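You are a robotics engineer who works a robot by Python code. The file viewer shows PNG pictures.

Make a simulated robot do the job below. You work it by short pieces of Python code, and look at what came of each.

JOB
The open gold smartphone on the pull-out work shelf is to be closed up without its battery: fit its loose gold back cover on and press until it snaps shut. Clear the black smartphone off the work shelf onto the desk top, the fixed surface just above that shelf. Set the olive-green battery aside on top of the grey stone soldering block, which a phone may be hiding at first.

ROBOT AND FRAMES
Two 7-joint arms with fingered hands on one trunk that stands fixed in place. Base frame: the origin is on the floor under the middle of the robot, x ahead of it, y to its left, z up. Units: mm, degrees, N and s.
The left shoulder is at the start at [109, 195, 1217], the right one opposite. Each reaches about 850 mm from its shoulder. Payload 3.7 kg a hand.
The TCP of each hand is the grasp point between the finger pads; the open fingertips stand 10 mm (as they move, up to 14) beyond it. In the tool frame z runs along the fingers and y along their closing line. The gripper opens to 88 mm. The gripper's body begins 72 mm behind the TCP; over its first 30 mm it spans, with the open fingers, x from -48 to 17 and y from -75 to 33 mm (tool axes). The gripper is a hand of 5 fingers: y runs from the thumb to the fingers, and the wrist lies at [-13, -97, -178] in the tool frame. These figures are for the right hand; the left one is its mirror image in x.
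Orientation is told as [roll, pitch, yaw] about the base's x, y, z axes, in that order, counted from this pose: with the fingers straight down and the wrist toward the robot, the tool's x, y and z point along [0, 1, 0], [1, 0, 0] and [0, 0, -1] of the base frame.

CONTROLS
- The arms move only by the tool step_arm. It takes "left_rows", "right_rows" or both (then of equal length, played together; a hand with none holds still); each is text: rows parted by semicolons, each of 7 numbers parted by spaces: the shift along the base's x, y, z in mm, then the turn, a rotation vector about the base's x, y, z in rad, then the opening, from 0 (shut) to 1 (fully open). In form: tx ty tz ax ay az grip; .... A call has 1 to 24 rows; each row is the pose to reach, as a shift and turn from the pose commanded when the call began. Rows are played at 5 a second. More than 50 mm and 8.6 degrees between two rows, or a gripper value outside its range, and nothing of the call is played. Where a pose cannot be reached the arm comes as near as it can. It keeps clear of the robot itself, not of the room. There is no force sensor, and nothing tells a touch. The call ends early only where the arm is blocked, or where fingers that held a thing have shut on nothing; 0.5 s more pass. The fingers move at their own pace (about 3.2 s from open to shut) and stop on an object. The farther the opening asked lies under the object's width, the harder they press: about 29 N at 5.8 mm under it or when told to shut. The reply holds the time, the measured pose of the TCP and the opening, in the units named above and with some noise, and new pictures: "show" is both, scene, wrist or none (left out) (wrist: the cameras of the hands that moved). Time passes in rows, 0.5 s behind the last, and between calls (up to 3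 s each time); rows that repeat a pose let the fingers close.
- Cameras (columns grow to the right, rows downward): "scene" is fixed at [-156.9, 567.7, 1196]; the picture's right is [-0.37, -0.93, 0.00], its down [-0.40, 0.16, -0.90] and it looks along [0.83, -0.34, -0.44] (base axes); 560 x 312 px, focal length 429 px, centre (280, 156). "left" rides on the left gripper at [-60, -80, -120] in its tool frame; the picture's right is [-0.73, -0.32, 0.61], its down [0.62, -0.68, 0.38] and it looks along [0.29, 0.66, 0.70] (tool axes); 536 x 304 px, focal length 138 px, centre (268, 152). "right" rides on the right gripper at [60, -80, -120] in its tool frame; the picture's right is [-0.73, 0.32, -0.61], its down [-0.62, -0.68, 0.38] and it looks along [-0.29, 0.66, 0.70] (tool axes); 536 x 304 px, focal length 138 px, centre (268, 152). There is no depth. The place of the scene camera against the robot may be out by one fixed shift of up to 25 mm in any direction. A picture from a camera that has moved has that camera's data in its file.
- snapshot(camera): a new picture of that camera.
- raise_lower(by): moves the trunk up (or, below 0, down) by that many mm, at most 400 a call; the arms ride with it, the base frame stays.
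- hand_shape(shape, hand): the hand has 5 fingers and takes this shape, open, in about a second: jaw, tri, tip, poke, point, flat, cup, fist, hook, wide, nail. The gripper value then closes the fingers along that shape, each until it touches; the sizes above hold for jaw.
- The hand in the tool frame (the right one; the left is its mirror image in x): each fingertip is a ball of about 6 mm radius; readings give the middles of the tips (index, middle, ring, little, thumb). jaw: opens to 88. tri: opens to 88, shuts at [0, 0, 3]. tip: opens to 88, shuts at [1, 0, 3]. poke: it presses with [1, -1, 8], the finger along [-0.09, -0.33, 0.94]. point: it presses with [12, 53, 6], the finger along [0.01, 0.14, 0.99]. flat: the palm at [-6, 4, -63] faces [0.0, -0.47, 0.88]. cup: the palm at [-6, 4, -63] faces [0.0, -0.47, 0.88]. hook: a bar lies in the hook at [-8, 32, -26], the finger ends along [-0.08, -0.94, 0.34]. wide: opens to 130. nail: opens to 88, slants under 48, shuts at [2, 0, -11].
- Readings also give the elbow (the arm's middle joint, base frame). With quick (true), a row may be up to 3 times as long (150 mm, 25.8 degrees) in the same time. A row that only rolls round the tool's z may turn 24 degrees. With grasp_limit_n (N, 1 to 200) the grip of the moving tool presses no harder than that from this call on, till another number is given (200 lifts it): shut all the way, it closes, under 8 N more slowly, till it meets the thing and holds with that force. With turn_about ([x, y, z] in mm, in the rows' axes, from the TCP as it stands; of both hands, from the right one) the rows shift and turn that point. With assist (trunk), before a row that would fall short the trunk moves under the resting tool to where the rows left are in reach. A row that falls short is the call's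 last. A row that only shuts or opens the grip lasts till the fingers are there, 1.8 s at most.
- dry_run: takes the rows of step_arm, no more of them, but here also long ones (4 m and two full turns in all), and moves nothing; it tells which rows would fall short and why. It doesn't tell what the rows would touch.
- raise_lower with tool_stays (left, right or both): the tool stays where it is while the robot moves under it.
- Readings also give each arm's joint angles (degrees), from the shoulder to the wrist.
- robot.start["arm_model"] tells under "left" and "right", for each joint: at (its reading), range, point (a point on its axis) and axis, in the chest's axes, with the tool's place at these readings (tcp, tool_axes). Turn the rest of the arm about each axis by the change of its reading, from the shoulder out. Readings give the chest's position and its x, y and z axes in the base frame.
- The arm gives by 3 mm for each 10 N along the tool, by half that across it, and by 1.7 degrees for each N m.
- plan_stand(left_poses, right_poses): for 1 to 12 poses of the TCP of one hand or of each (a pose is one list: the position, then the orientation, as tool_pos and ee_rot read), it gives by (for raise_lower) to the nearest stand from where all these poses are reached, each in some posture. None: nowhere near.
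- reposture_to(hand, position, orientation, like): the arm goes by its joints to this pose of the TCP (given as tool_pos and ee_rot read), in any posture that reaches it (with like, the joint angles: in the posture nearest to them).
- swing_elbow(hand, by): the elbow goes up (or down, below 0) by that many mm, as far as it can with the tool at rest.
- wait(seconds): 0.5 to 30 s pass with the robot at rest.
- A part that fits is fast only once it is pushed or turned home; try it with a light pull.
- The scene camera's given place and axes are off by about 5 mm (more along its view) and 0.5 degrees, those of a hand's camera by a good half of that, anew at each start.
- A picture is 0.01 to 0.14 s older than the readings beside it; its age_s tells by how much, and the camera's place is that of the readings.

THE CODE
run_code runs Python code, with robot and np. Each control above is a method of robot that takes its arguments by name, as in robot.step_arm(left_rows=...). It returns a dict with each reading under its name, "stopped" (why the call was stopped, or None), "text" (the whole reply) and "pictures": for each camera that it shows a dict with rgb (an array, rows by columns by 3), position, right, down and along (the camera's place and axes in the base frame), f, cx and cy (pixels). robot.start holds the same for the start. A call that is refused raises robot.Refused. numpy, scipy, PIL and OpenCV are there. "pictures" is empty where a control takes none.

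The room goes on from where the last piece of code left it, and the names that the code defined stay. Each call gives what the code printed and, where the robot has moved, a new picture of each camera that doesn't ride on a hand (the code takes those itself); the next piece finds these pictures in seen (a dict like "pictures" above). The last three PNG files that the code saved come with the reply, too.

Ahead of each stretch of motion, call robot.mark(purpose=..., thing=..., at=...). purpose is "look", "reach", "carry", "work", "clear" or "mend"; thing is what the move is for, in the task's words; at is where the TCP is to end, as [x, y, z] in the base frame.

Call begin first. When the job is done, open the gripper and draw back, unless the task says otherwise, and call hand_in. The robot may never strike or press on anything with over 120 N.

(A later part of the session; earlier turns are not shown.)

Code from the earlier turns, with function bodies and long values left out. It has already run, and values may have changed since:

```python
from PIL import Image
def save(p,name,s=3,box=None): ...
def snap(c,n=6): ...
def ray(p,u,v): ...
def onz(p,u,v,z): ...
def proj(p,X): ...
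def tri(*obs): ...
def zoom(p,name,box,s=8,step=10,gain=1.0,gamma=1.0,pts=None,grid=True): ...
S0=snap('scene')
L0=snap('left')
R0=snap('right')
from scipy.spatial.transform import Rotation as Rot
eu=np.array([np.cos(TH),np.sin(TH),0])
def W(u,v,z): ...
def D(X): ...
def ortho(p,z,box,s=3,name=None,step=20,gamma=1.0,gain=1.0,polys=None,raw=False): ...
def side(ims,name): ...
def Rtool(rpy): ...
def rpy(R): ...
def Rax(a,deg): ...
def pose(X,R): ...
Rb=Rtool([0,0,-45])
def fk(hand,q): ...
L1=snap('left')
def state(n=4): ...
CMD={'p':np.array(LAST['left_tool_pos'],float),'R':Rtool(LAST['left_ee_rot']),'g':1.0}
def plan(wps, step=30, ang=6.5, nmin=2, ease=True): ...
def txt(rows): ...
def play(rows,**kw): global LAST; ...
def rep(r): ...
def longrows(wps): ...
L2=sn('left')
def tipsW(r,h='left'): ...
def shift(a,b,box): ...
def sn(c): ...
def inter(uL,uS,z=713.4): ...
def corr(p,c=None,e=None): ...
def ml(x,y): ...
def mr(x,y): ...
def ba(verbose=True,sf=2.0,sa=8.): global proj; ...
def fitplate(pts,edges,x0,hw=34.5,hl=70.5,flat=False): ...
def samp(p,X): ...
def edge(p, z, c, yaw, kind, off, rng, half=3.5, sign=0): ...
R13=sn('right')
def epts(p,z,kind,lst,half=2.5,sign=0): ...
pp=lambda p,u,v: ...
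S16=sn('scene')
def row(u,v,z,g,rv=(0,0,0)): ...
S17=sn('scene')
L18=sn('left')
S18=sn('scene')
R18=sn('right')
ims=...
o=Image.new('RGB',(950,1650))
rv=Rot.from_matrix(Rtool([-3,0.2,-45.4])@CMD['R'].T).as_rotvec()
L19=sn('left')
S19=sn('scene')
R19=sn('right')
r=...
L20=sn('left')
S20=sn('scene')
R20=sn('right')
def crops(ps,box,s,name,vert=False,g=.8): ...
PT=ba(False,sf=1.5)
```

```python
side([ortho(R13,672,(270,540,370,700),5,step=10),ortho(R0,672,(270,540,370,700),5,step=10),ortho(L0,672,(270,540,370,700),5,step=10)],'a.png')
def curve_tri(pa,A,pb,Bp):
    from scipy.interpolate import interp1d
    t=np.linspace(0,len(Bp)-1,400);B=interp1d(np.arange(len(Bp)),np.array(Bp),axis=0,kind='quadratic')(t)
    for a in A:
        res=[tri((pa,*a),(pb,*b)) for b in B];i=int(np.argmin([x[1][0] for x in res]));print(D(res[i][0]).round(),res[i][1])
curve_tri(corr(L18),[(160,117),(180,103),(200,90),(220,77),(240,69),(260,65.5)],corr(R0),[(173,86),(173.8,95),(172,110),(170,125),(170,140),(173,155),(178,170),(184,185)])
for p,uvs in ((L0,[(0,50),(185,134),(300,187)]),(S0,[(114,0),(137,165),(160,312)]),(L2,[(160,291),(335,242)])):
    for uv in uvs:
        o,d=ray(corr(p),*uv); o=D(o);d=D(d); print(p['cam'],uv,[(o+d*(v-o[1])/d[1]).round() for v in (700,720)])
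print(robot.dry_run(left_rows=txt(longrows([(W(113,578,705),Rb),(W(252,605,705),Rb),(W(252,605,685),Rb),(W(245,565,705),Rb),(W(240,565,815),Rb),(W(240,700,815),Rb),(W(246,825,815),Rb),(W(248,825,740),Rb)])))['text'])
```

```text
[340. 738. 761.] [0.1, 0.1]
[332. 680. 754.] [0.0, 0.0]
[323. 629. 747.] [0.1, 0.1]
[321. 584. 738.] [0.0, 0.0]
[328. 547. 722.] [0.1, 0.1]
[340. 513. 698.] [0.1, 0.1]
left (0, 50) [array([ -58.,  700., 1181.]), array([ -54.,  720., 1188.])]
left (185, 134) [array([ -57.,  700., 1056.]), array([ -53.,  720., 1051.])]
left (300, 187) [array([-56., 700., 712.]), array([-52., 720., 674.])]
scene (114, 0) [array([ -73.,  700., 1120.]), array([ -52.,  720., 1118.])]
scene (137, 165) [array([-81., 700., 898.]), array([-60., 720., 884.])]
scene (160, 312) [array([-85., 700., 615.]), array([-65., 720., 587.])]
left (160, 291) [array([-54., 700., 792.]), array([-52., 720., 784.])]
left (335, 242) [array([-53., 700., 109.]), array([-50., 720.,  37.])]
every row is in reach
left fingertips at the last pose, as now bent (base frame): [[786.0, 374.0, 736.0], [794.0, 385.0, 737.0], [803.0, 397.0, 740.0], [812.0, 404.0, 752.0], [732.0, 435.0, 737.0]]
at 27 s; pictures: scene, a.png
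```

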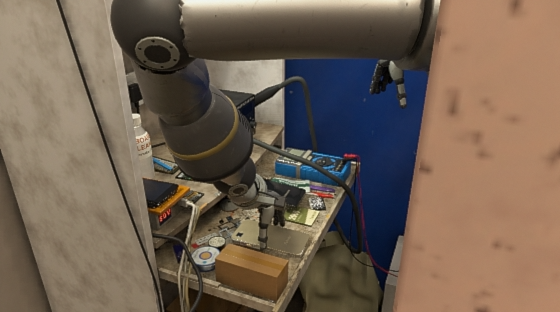

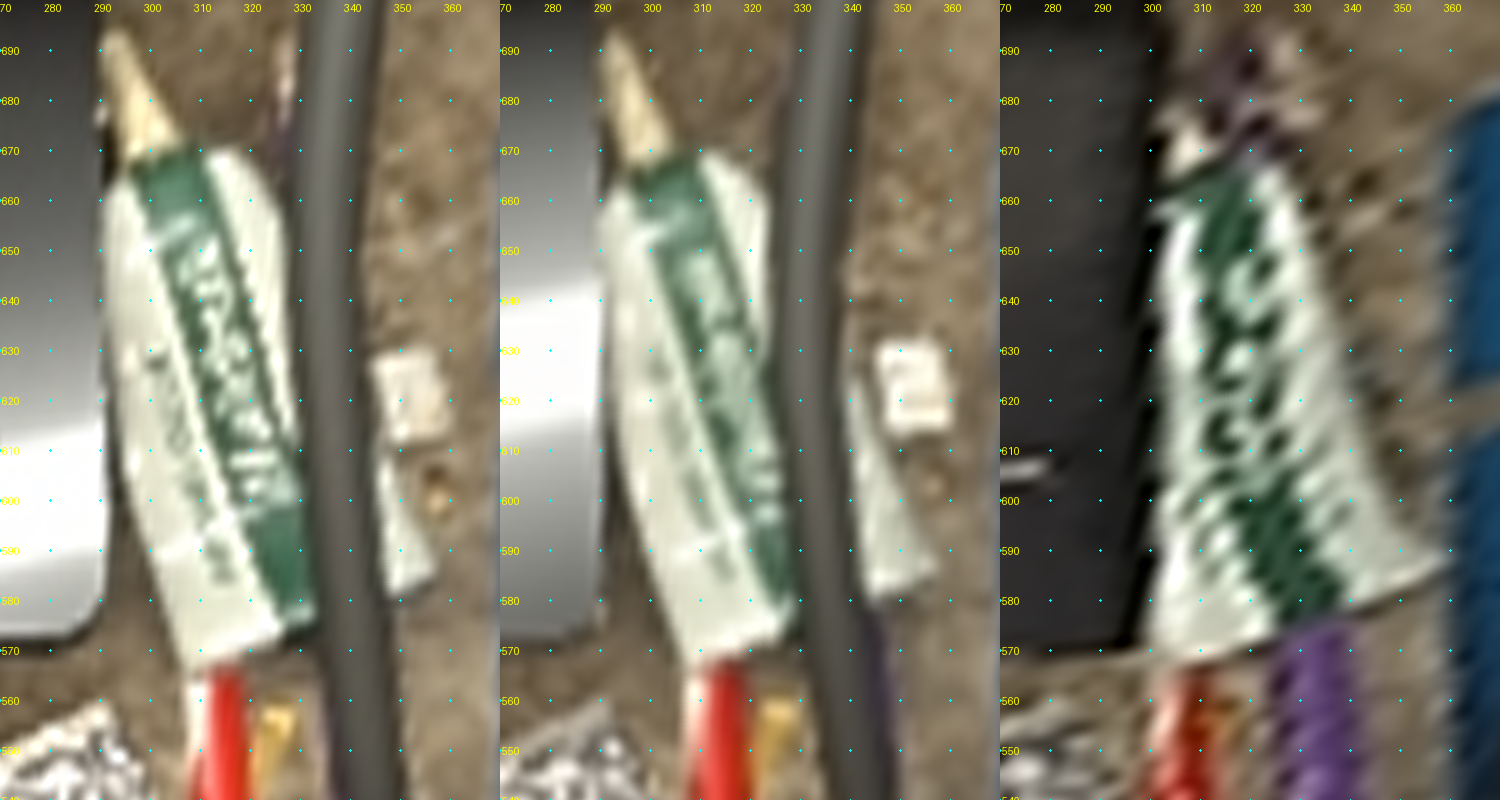

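```python
robot.mark(purpose='reach',thing='black smartphone',at=[float(x) for x in W(252.5,609,685).round()])
Rk=Rax(eu,2)@Rtool([0,0.1,-44.5])
CMD['g']=.93
rows=plan([(W(116,579,700),None,.93),(W(180,594,712),Rk,.93),(W(252.5,609,704),Rk,.93)],step=24)
rows=np.vstack([[0,0,0,0,0,0,.93],rows]);print(len(rows))
r=play(rows)
L21=sn('left');S21=sn('scene');R21=sn('right');T21=tipsW(r);print(D(T21).round(1),D(L21['position']))
zoom(corr(L21),'l.png',(180,80,400,280),6,gamma=.6,pts=list(T21))
zoom(corr(dict(R13,rgb=R21['rgb'])),'r.png',(0,0,220,200),6,gamma=.8,pts=list(T21))
side([ortho(p,686.5,(195,540,325,730),4,gamma=0.55,step=10) for p in (L21,S21,dict(R13,rgb=R21['rgb']))],'a.png')
```

```text
10
t 30.4 stop None uvz [251.  611.3 704.4] cmd [252.5 609.  704. ] rot [1.8, 0.1, -44.7] cmd [  2.    0.1 -44.5] w 78.5
  q [-50.9, 125.2, 31.4, 104.4, 21.6, -5.8, 63.3] elbow [ -40.  607. 1123.] tips [[-5.2, 47.1, 3.2], [8.7, 46.1, 3.1], [23.3, 47.1, 0.0], [35.2, 46.0, -15.7], [-0.2, -46.8, 1.9]]
[[298.1 606.4 701. ]
 [297.  620.3 701.5]
 [297.9 634.8 705. ]
 [296.8 646.2 721.1]
 [204.2 610.9 702.6]] [170.41273427 546.73496321 821.4       ]
at 30 s; pictures: scene, l.png, r.png, a.png
```

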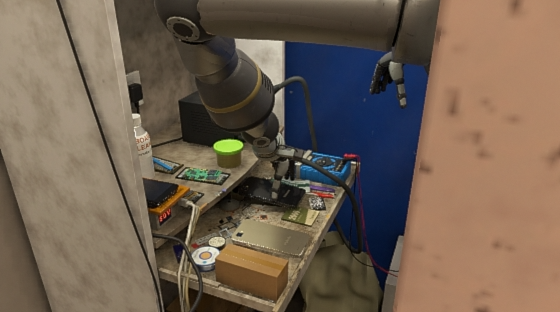

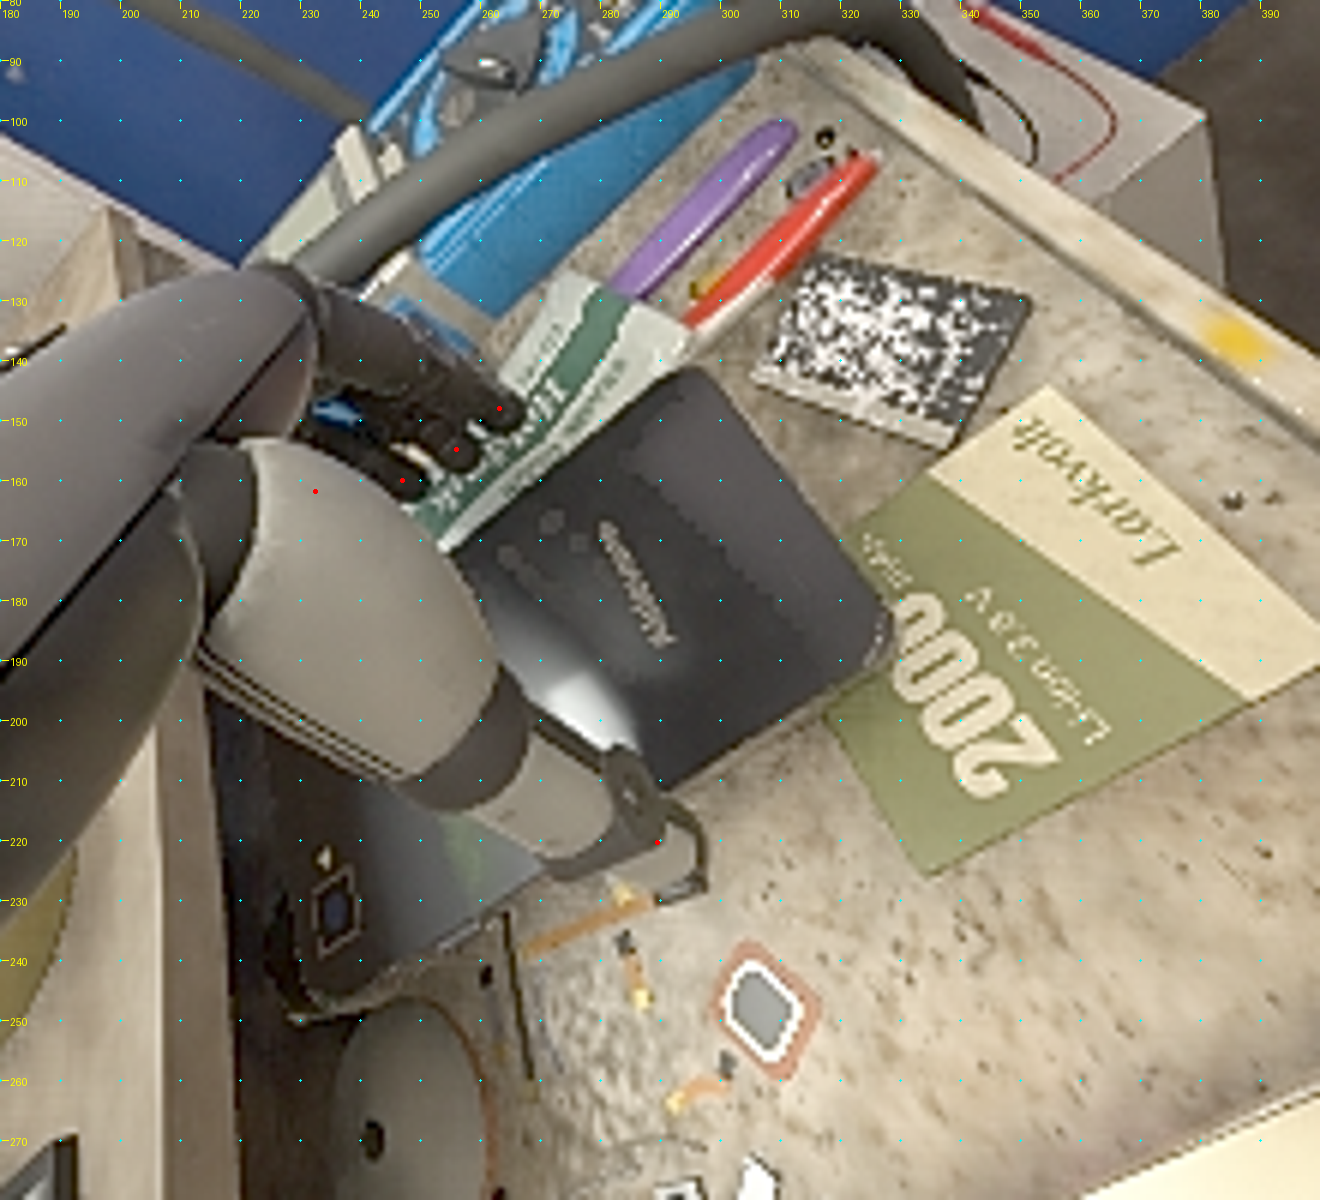

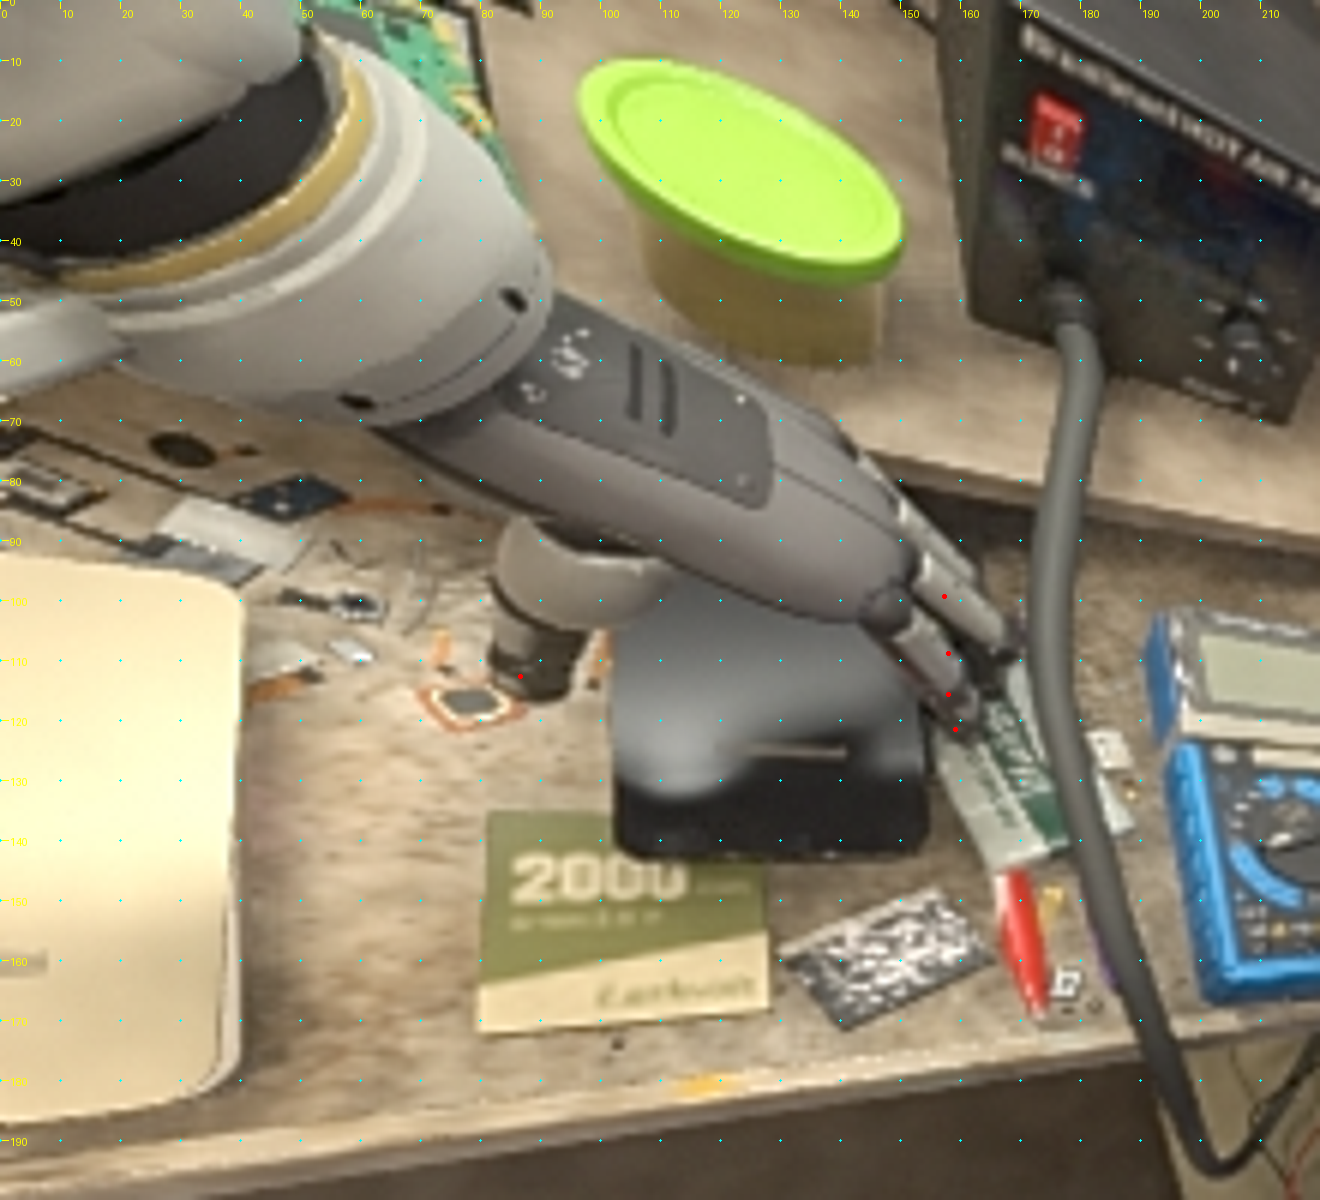

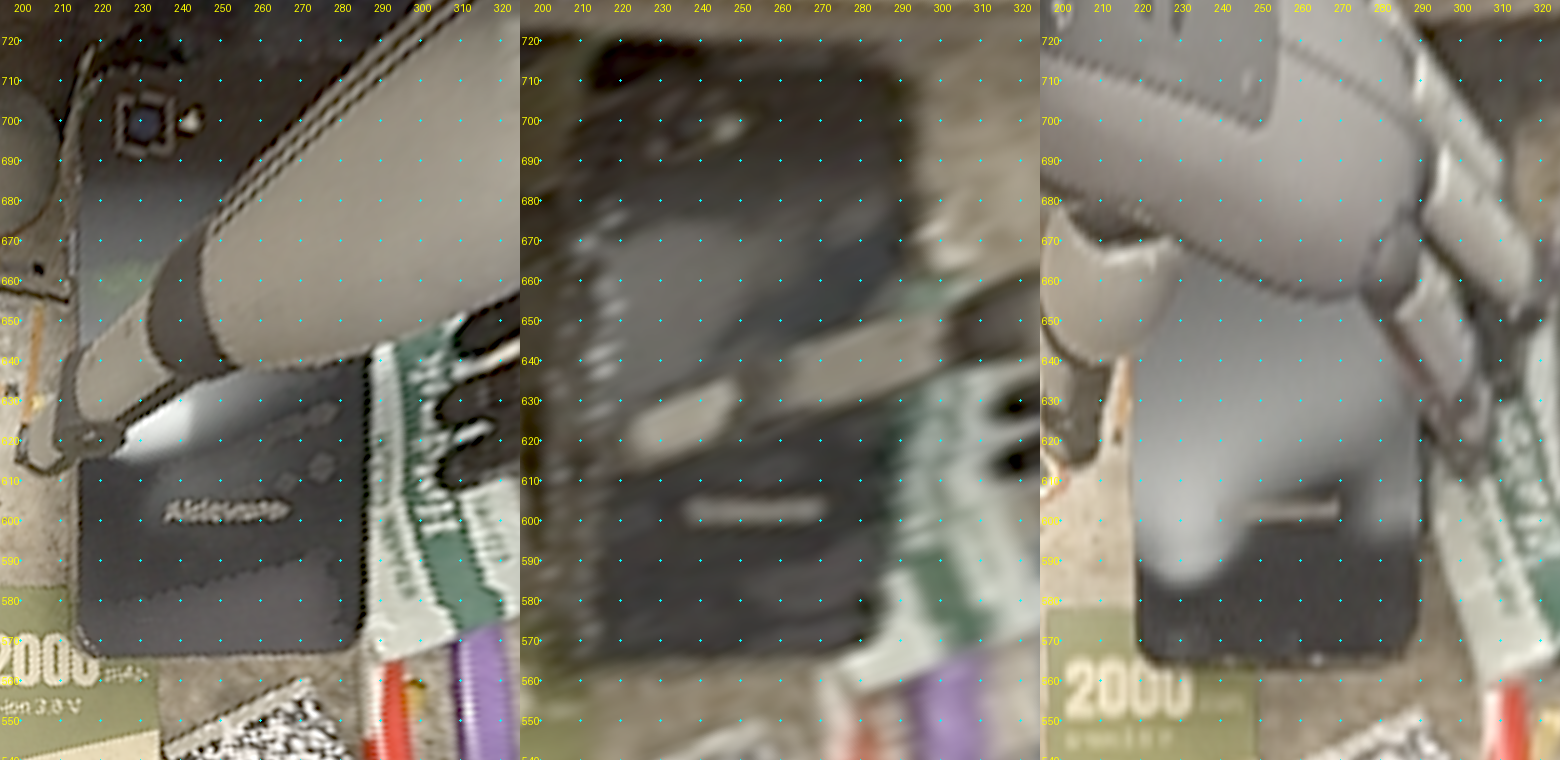

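```python
robot.mark(purpose='reach',thing='black smartphone',at=[float(x) for x in W(253,609,685).round()])
r=play(np.array([row(252.7,609,697,.93),row(253,609,689.5,.93),row(253,609,684.8,.93),row(253,609,684.8,.74)]),grasp_limit_n=16)
L22=sn('left');S22=sn('scene');R22=sn('right');T22=tipsW(r);print(D(T22).round(1),D(L22['position']))
zoom(corr(L22),'l.png',(180,80,400,280),6,gamma=.6,pts=list(T22))
side([ortho(p,686.5,(195,540,325,730),4,gamma=0.55,step=10) for p in (L22,S22,dict(R13,rgb=R22['rgb']))],'a.png')
```

```text
t 32.3 stop None uvz [253.2 609.  683.8] cmd [253.  609.  684.8] rot [1.9, -0.1, -44.7] cmd [  2.    0.1 -44.5] w 66.2
  q [-56.8, 125.0, 36.0, 102.0, 19.9, -6.2, 62.9] elbow [ -40.  608. 1102.] tips [[-5.2, 40.1, 2.6], [8.2, 40.3, 3.5], [22.4, 38.8, -1.0], [35.2, 34.8, -10.1], [-0.6, -40.0, 2.3]]
[[293.3 604.1 681.1]
 [293.5 617.6 680.6]
 [291.9 631.6 685.6]
 [287.8 644.1 695.1]
 [213.2 608.3 681.4]] [172.95831868 545.03790694 803.2       ]
at 33 s; pictures: scene, l.png, a.png
```

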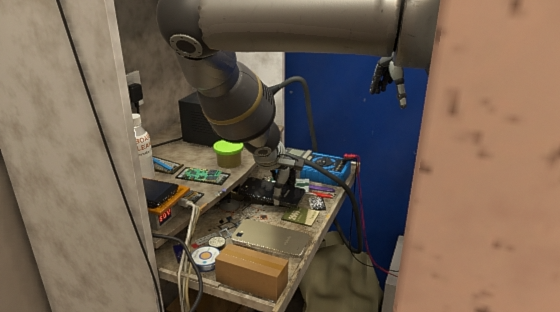

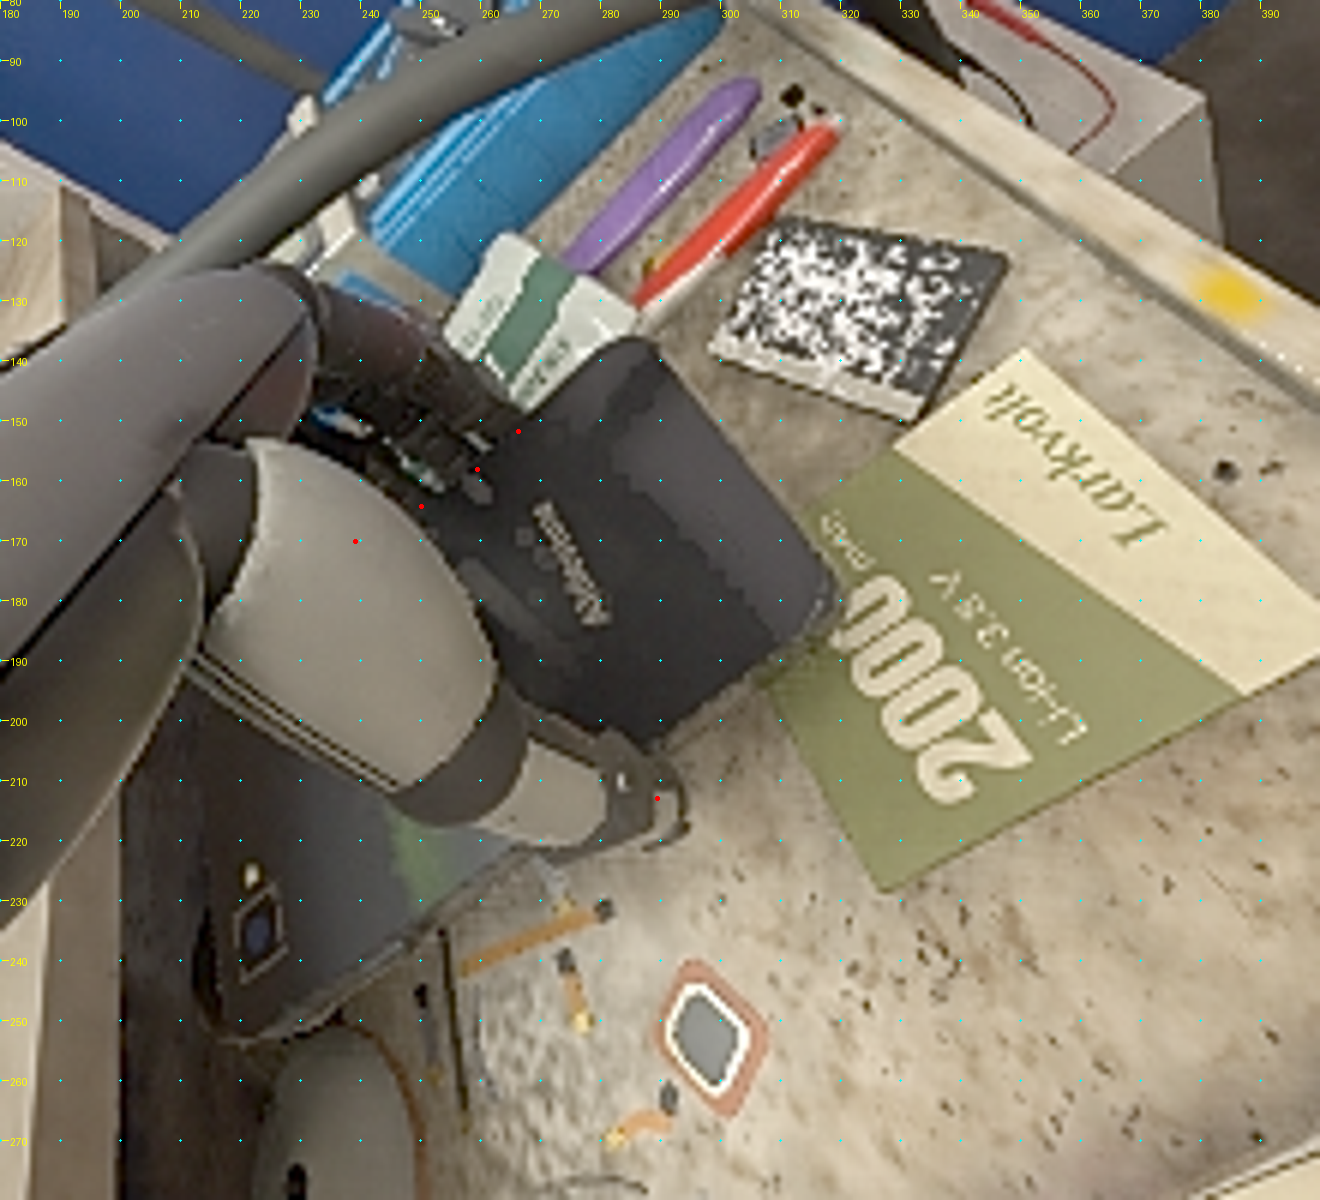

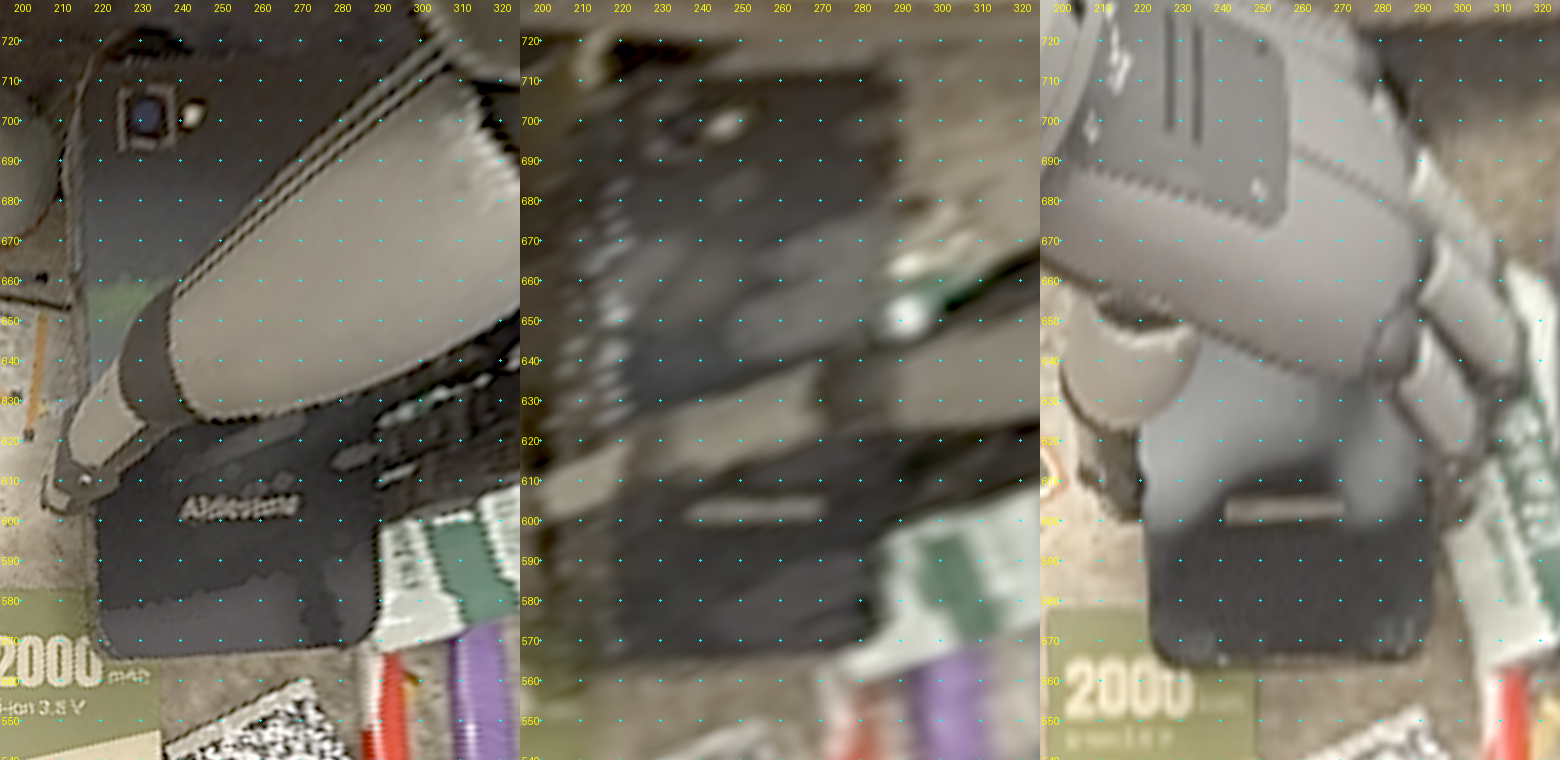

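```python
robot.mark(purpose='carry',thing='black smartphone',at=[float(x) for x in W(248,830,742).round()])
r=play(plan([(W(252.5,607,696),None,None),(W(244,576,703),None,None),(W(238,568,720),None,None)],step=12))
L23=sn('left');S23=sn('scene');R23=sn('right');T23=tipsW(r);print(D(T23).round(1),D(L23['position']))
crops([L22,L23],(190,110,340,270),5,'l.png',g=.55)
zoom(S23,'s.png',(205,140,345,240),10,gamma=.6)
```

```text
t 35.3 stop None uvz [238.1 566.6 719.3] cmd [238. 568. 720.] rot [1.9, 0.0, -44.7] cmd [  2.    0.1 -44.5] w 67.3
  q [-48.8, 120.9, 31.2, 115.3, 17.8, -13.8, 64.8] elbow [ -67.  603. 1126.] tips [[-5.2, 40.1, 2.6], [9.1, 41.4, 3.5], [22.8, 35.0, -0.2], [36.4, 36.1, -10.1], [0.5, -39.3, 3.5]]
[[278.2 561.7 716.5]
 [279.4 576.  716.1]
 [273.  589.6 720.3]
 [274.  602.8 730.6]
 [198.8 567.  715.8]] [158.88689373 502.96505346 837.8       ]
at 35 s; pictures: scene, l.png, s.png
```

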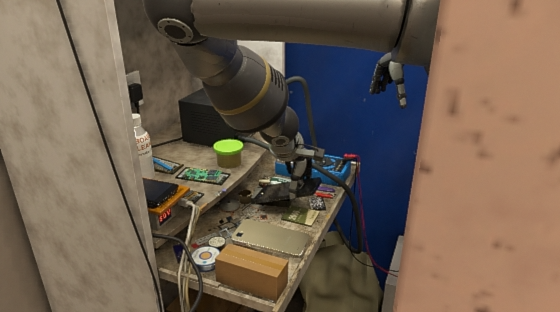

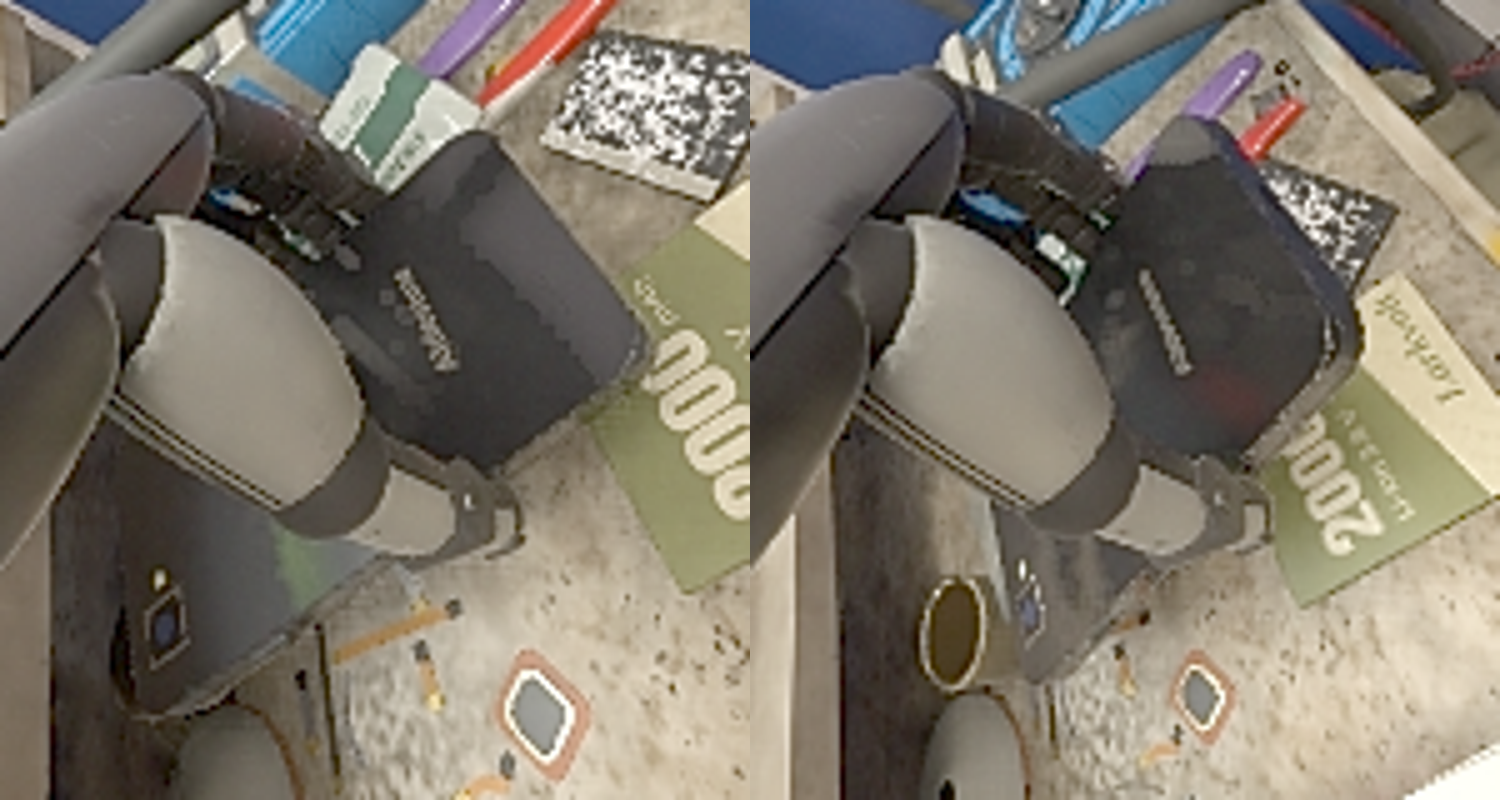

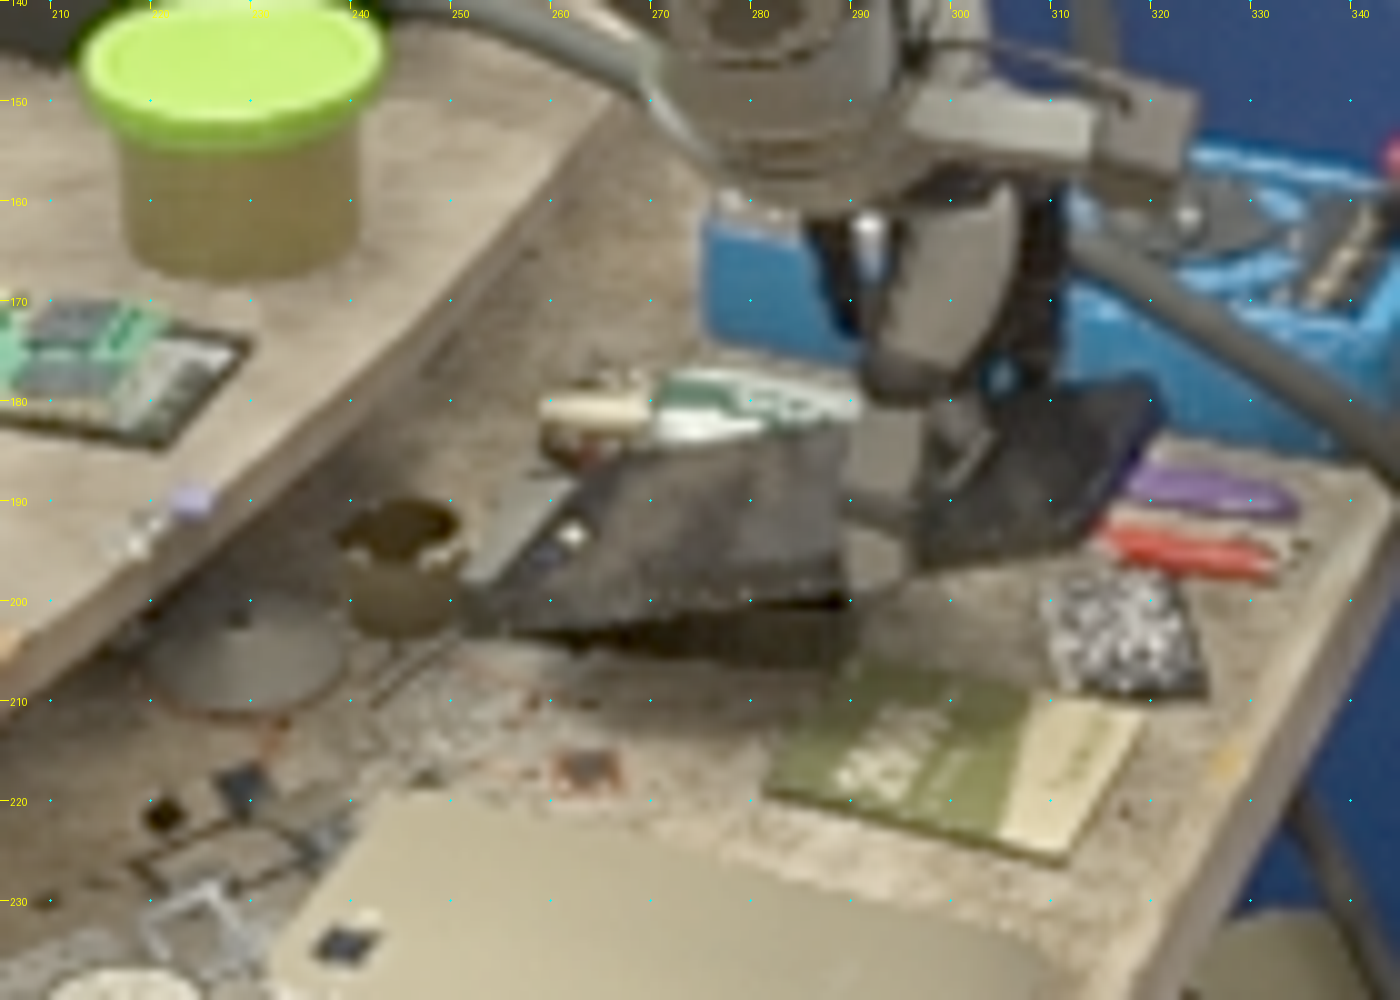

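```python
L24=sn('left');S24=sn('scene');R24=dict(R13,rgb=sn('right')['rgb'])
side([ortho(p,678,(190,510,320,760),4,gamma=0.5,step=10) for p in (L24,S24,R24)],'a.png')
side([ortho(p,678,(190,660,290,770),4,gamma=0.4,step=10) for p in (L21,L22,S21,R13)],'b.png')
crops([S21,S22,S24],(215,172,315,222),10,'s.png',True,g=.5)
print('flash',D(tri((corr(L24),190+(1023-750)/5,110+571/5),(corr(S24),262.2,193.4))[0]))
```

```text
flash [227.47625151 650.46752801 690.        ]
at 35 s; pictures: a.png, b.png, s.png
```

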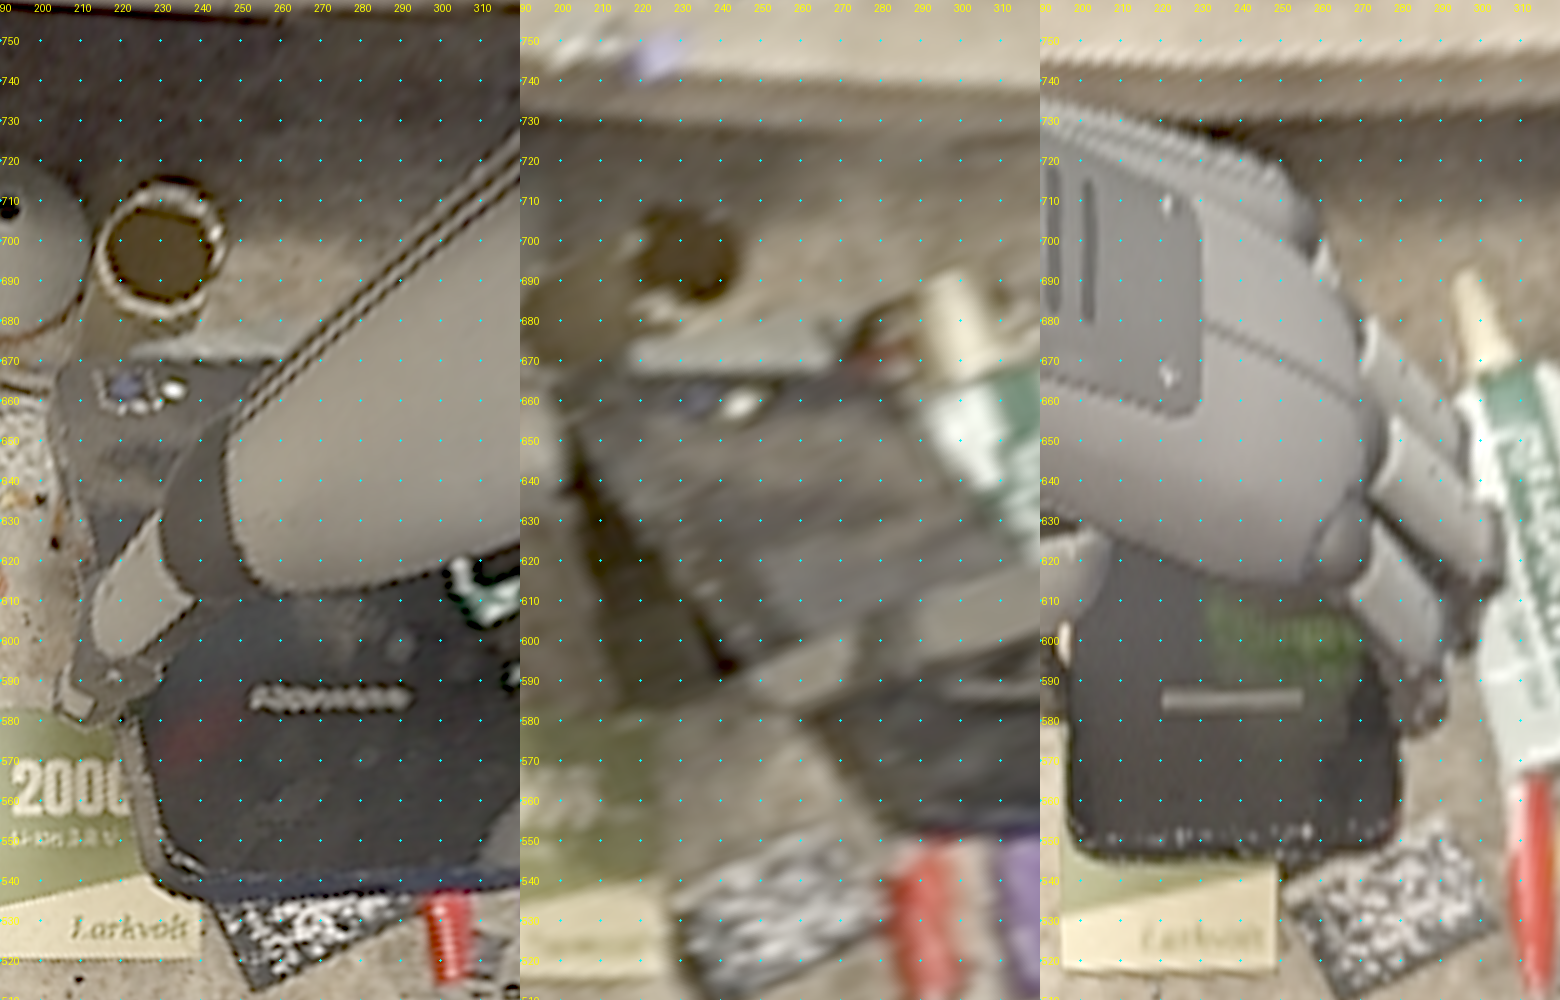

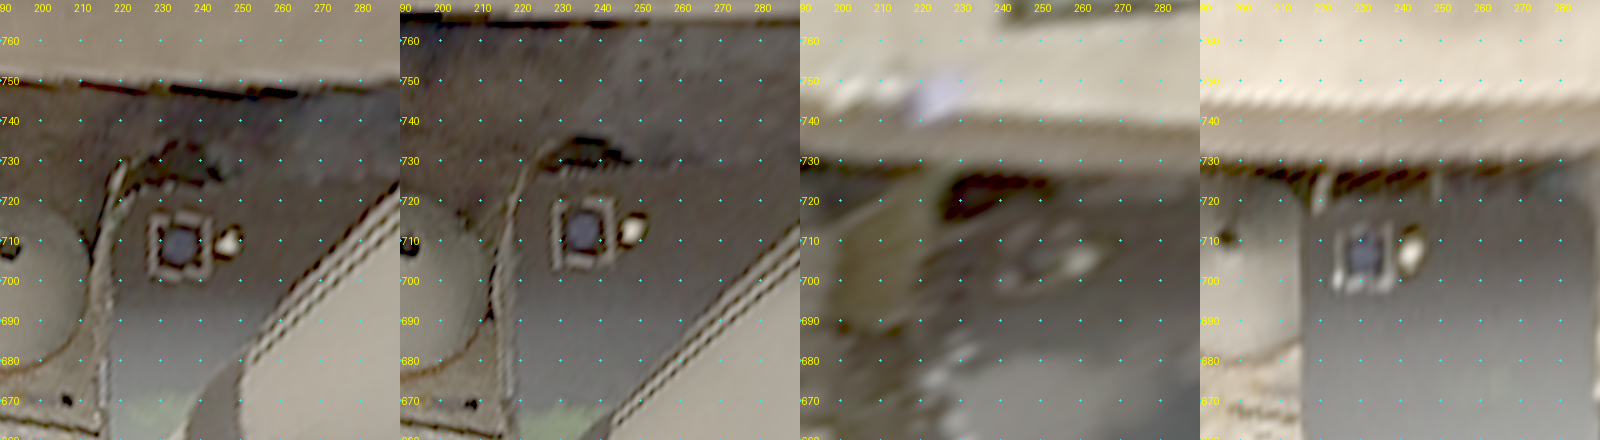

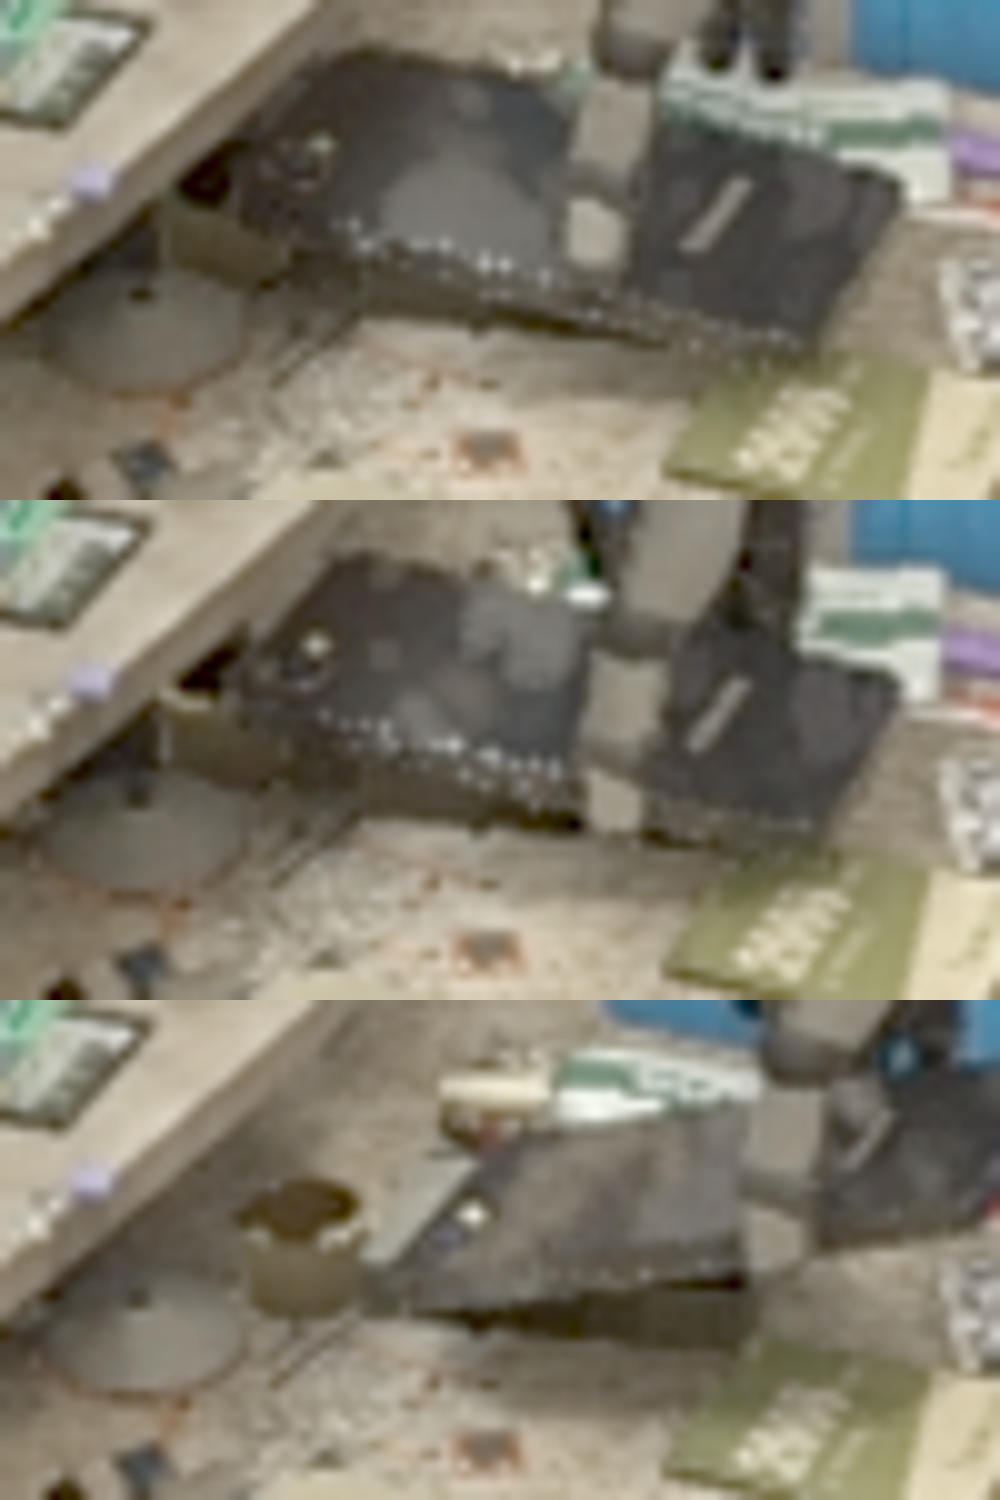

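```python
robot.mark(purpose='mend',thing='black smartphone',at=[float(x) for x in W(251,586,684.5).round()])
r=play(np.array([row(242,569,712,.74),row(248,571,701,.74),row(251,574,690,.74),row(251,579,686.5,.74),row(251,586,685,.74),row(251,586,684.3,.74),row(251,586,684.3,.93)]))
L25=sn('left');S25=sn('scene');R25=dict(R13,rgb=sn('right')['rgb']);T25=tipsW(r);print(D(T25).round(1),D(L25['position']))
side([ortho(p,686.5,(195,520,325,730),4,gamma=0.55,step=10) for p in (L25,S25,R25)],'a.png')
zoom(S25,'s.png',(205,140,345,240),10,gamma=.6)
```

```text
t 38.2 stop None uvz [252.9 585.9 687.9] cmd [251.  586.  684.3] rot [2.0, -0.6, -44.7] cmd [  2.    0.1 -44.5] w 82.2
  q [-58.2, 123.6, 38.1, 106.6, 15.1, -10.6, 66.2] elbow [ -49.  606. 1100.] tips [[-4.7, 48.7, 2.1], [9.7, 55.5, 3.1], [23.1, 47.9, 0.1], [36.1, 43.1, -14.0], [-0.1, -47.3, 1.9]]
[[301.6 581.5 686.1]
 [308.3 596.  685.7]
 [300.6 609.2 689.1]
 [295.6 621.7 703.6]
 [205.6 585.6 685.5]] [173.31187207 521.49125113 805.2       ]
at 38 s; pictures: scene, a.png, s.png
```

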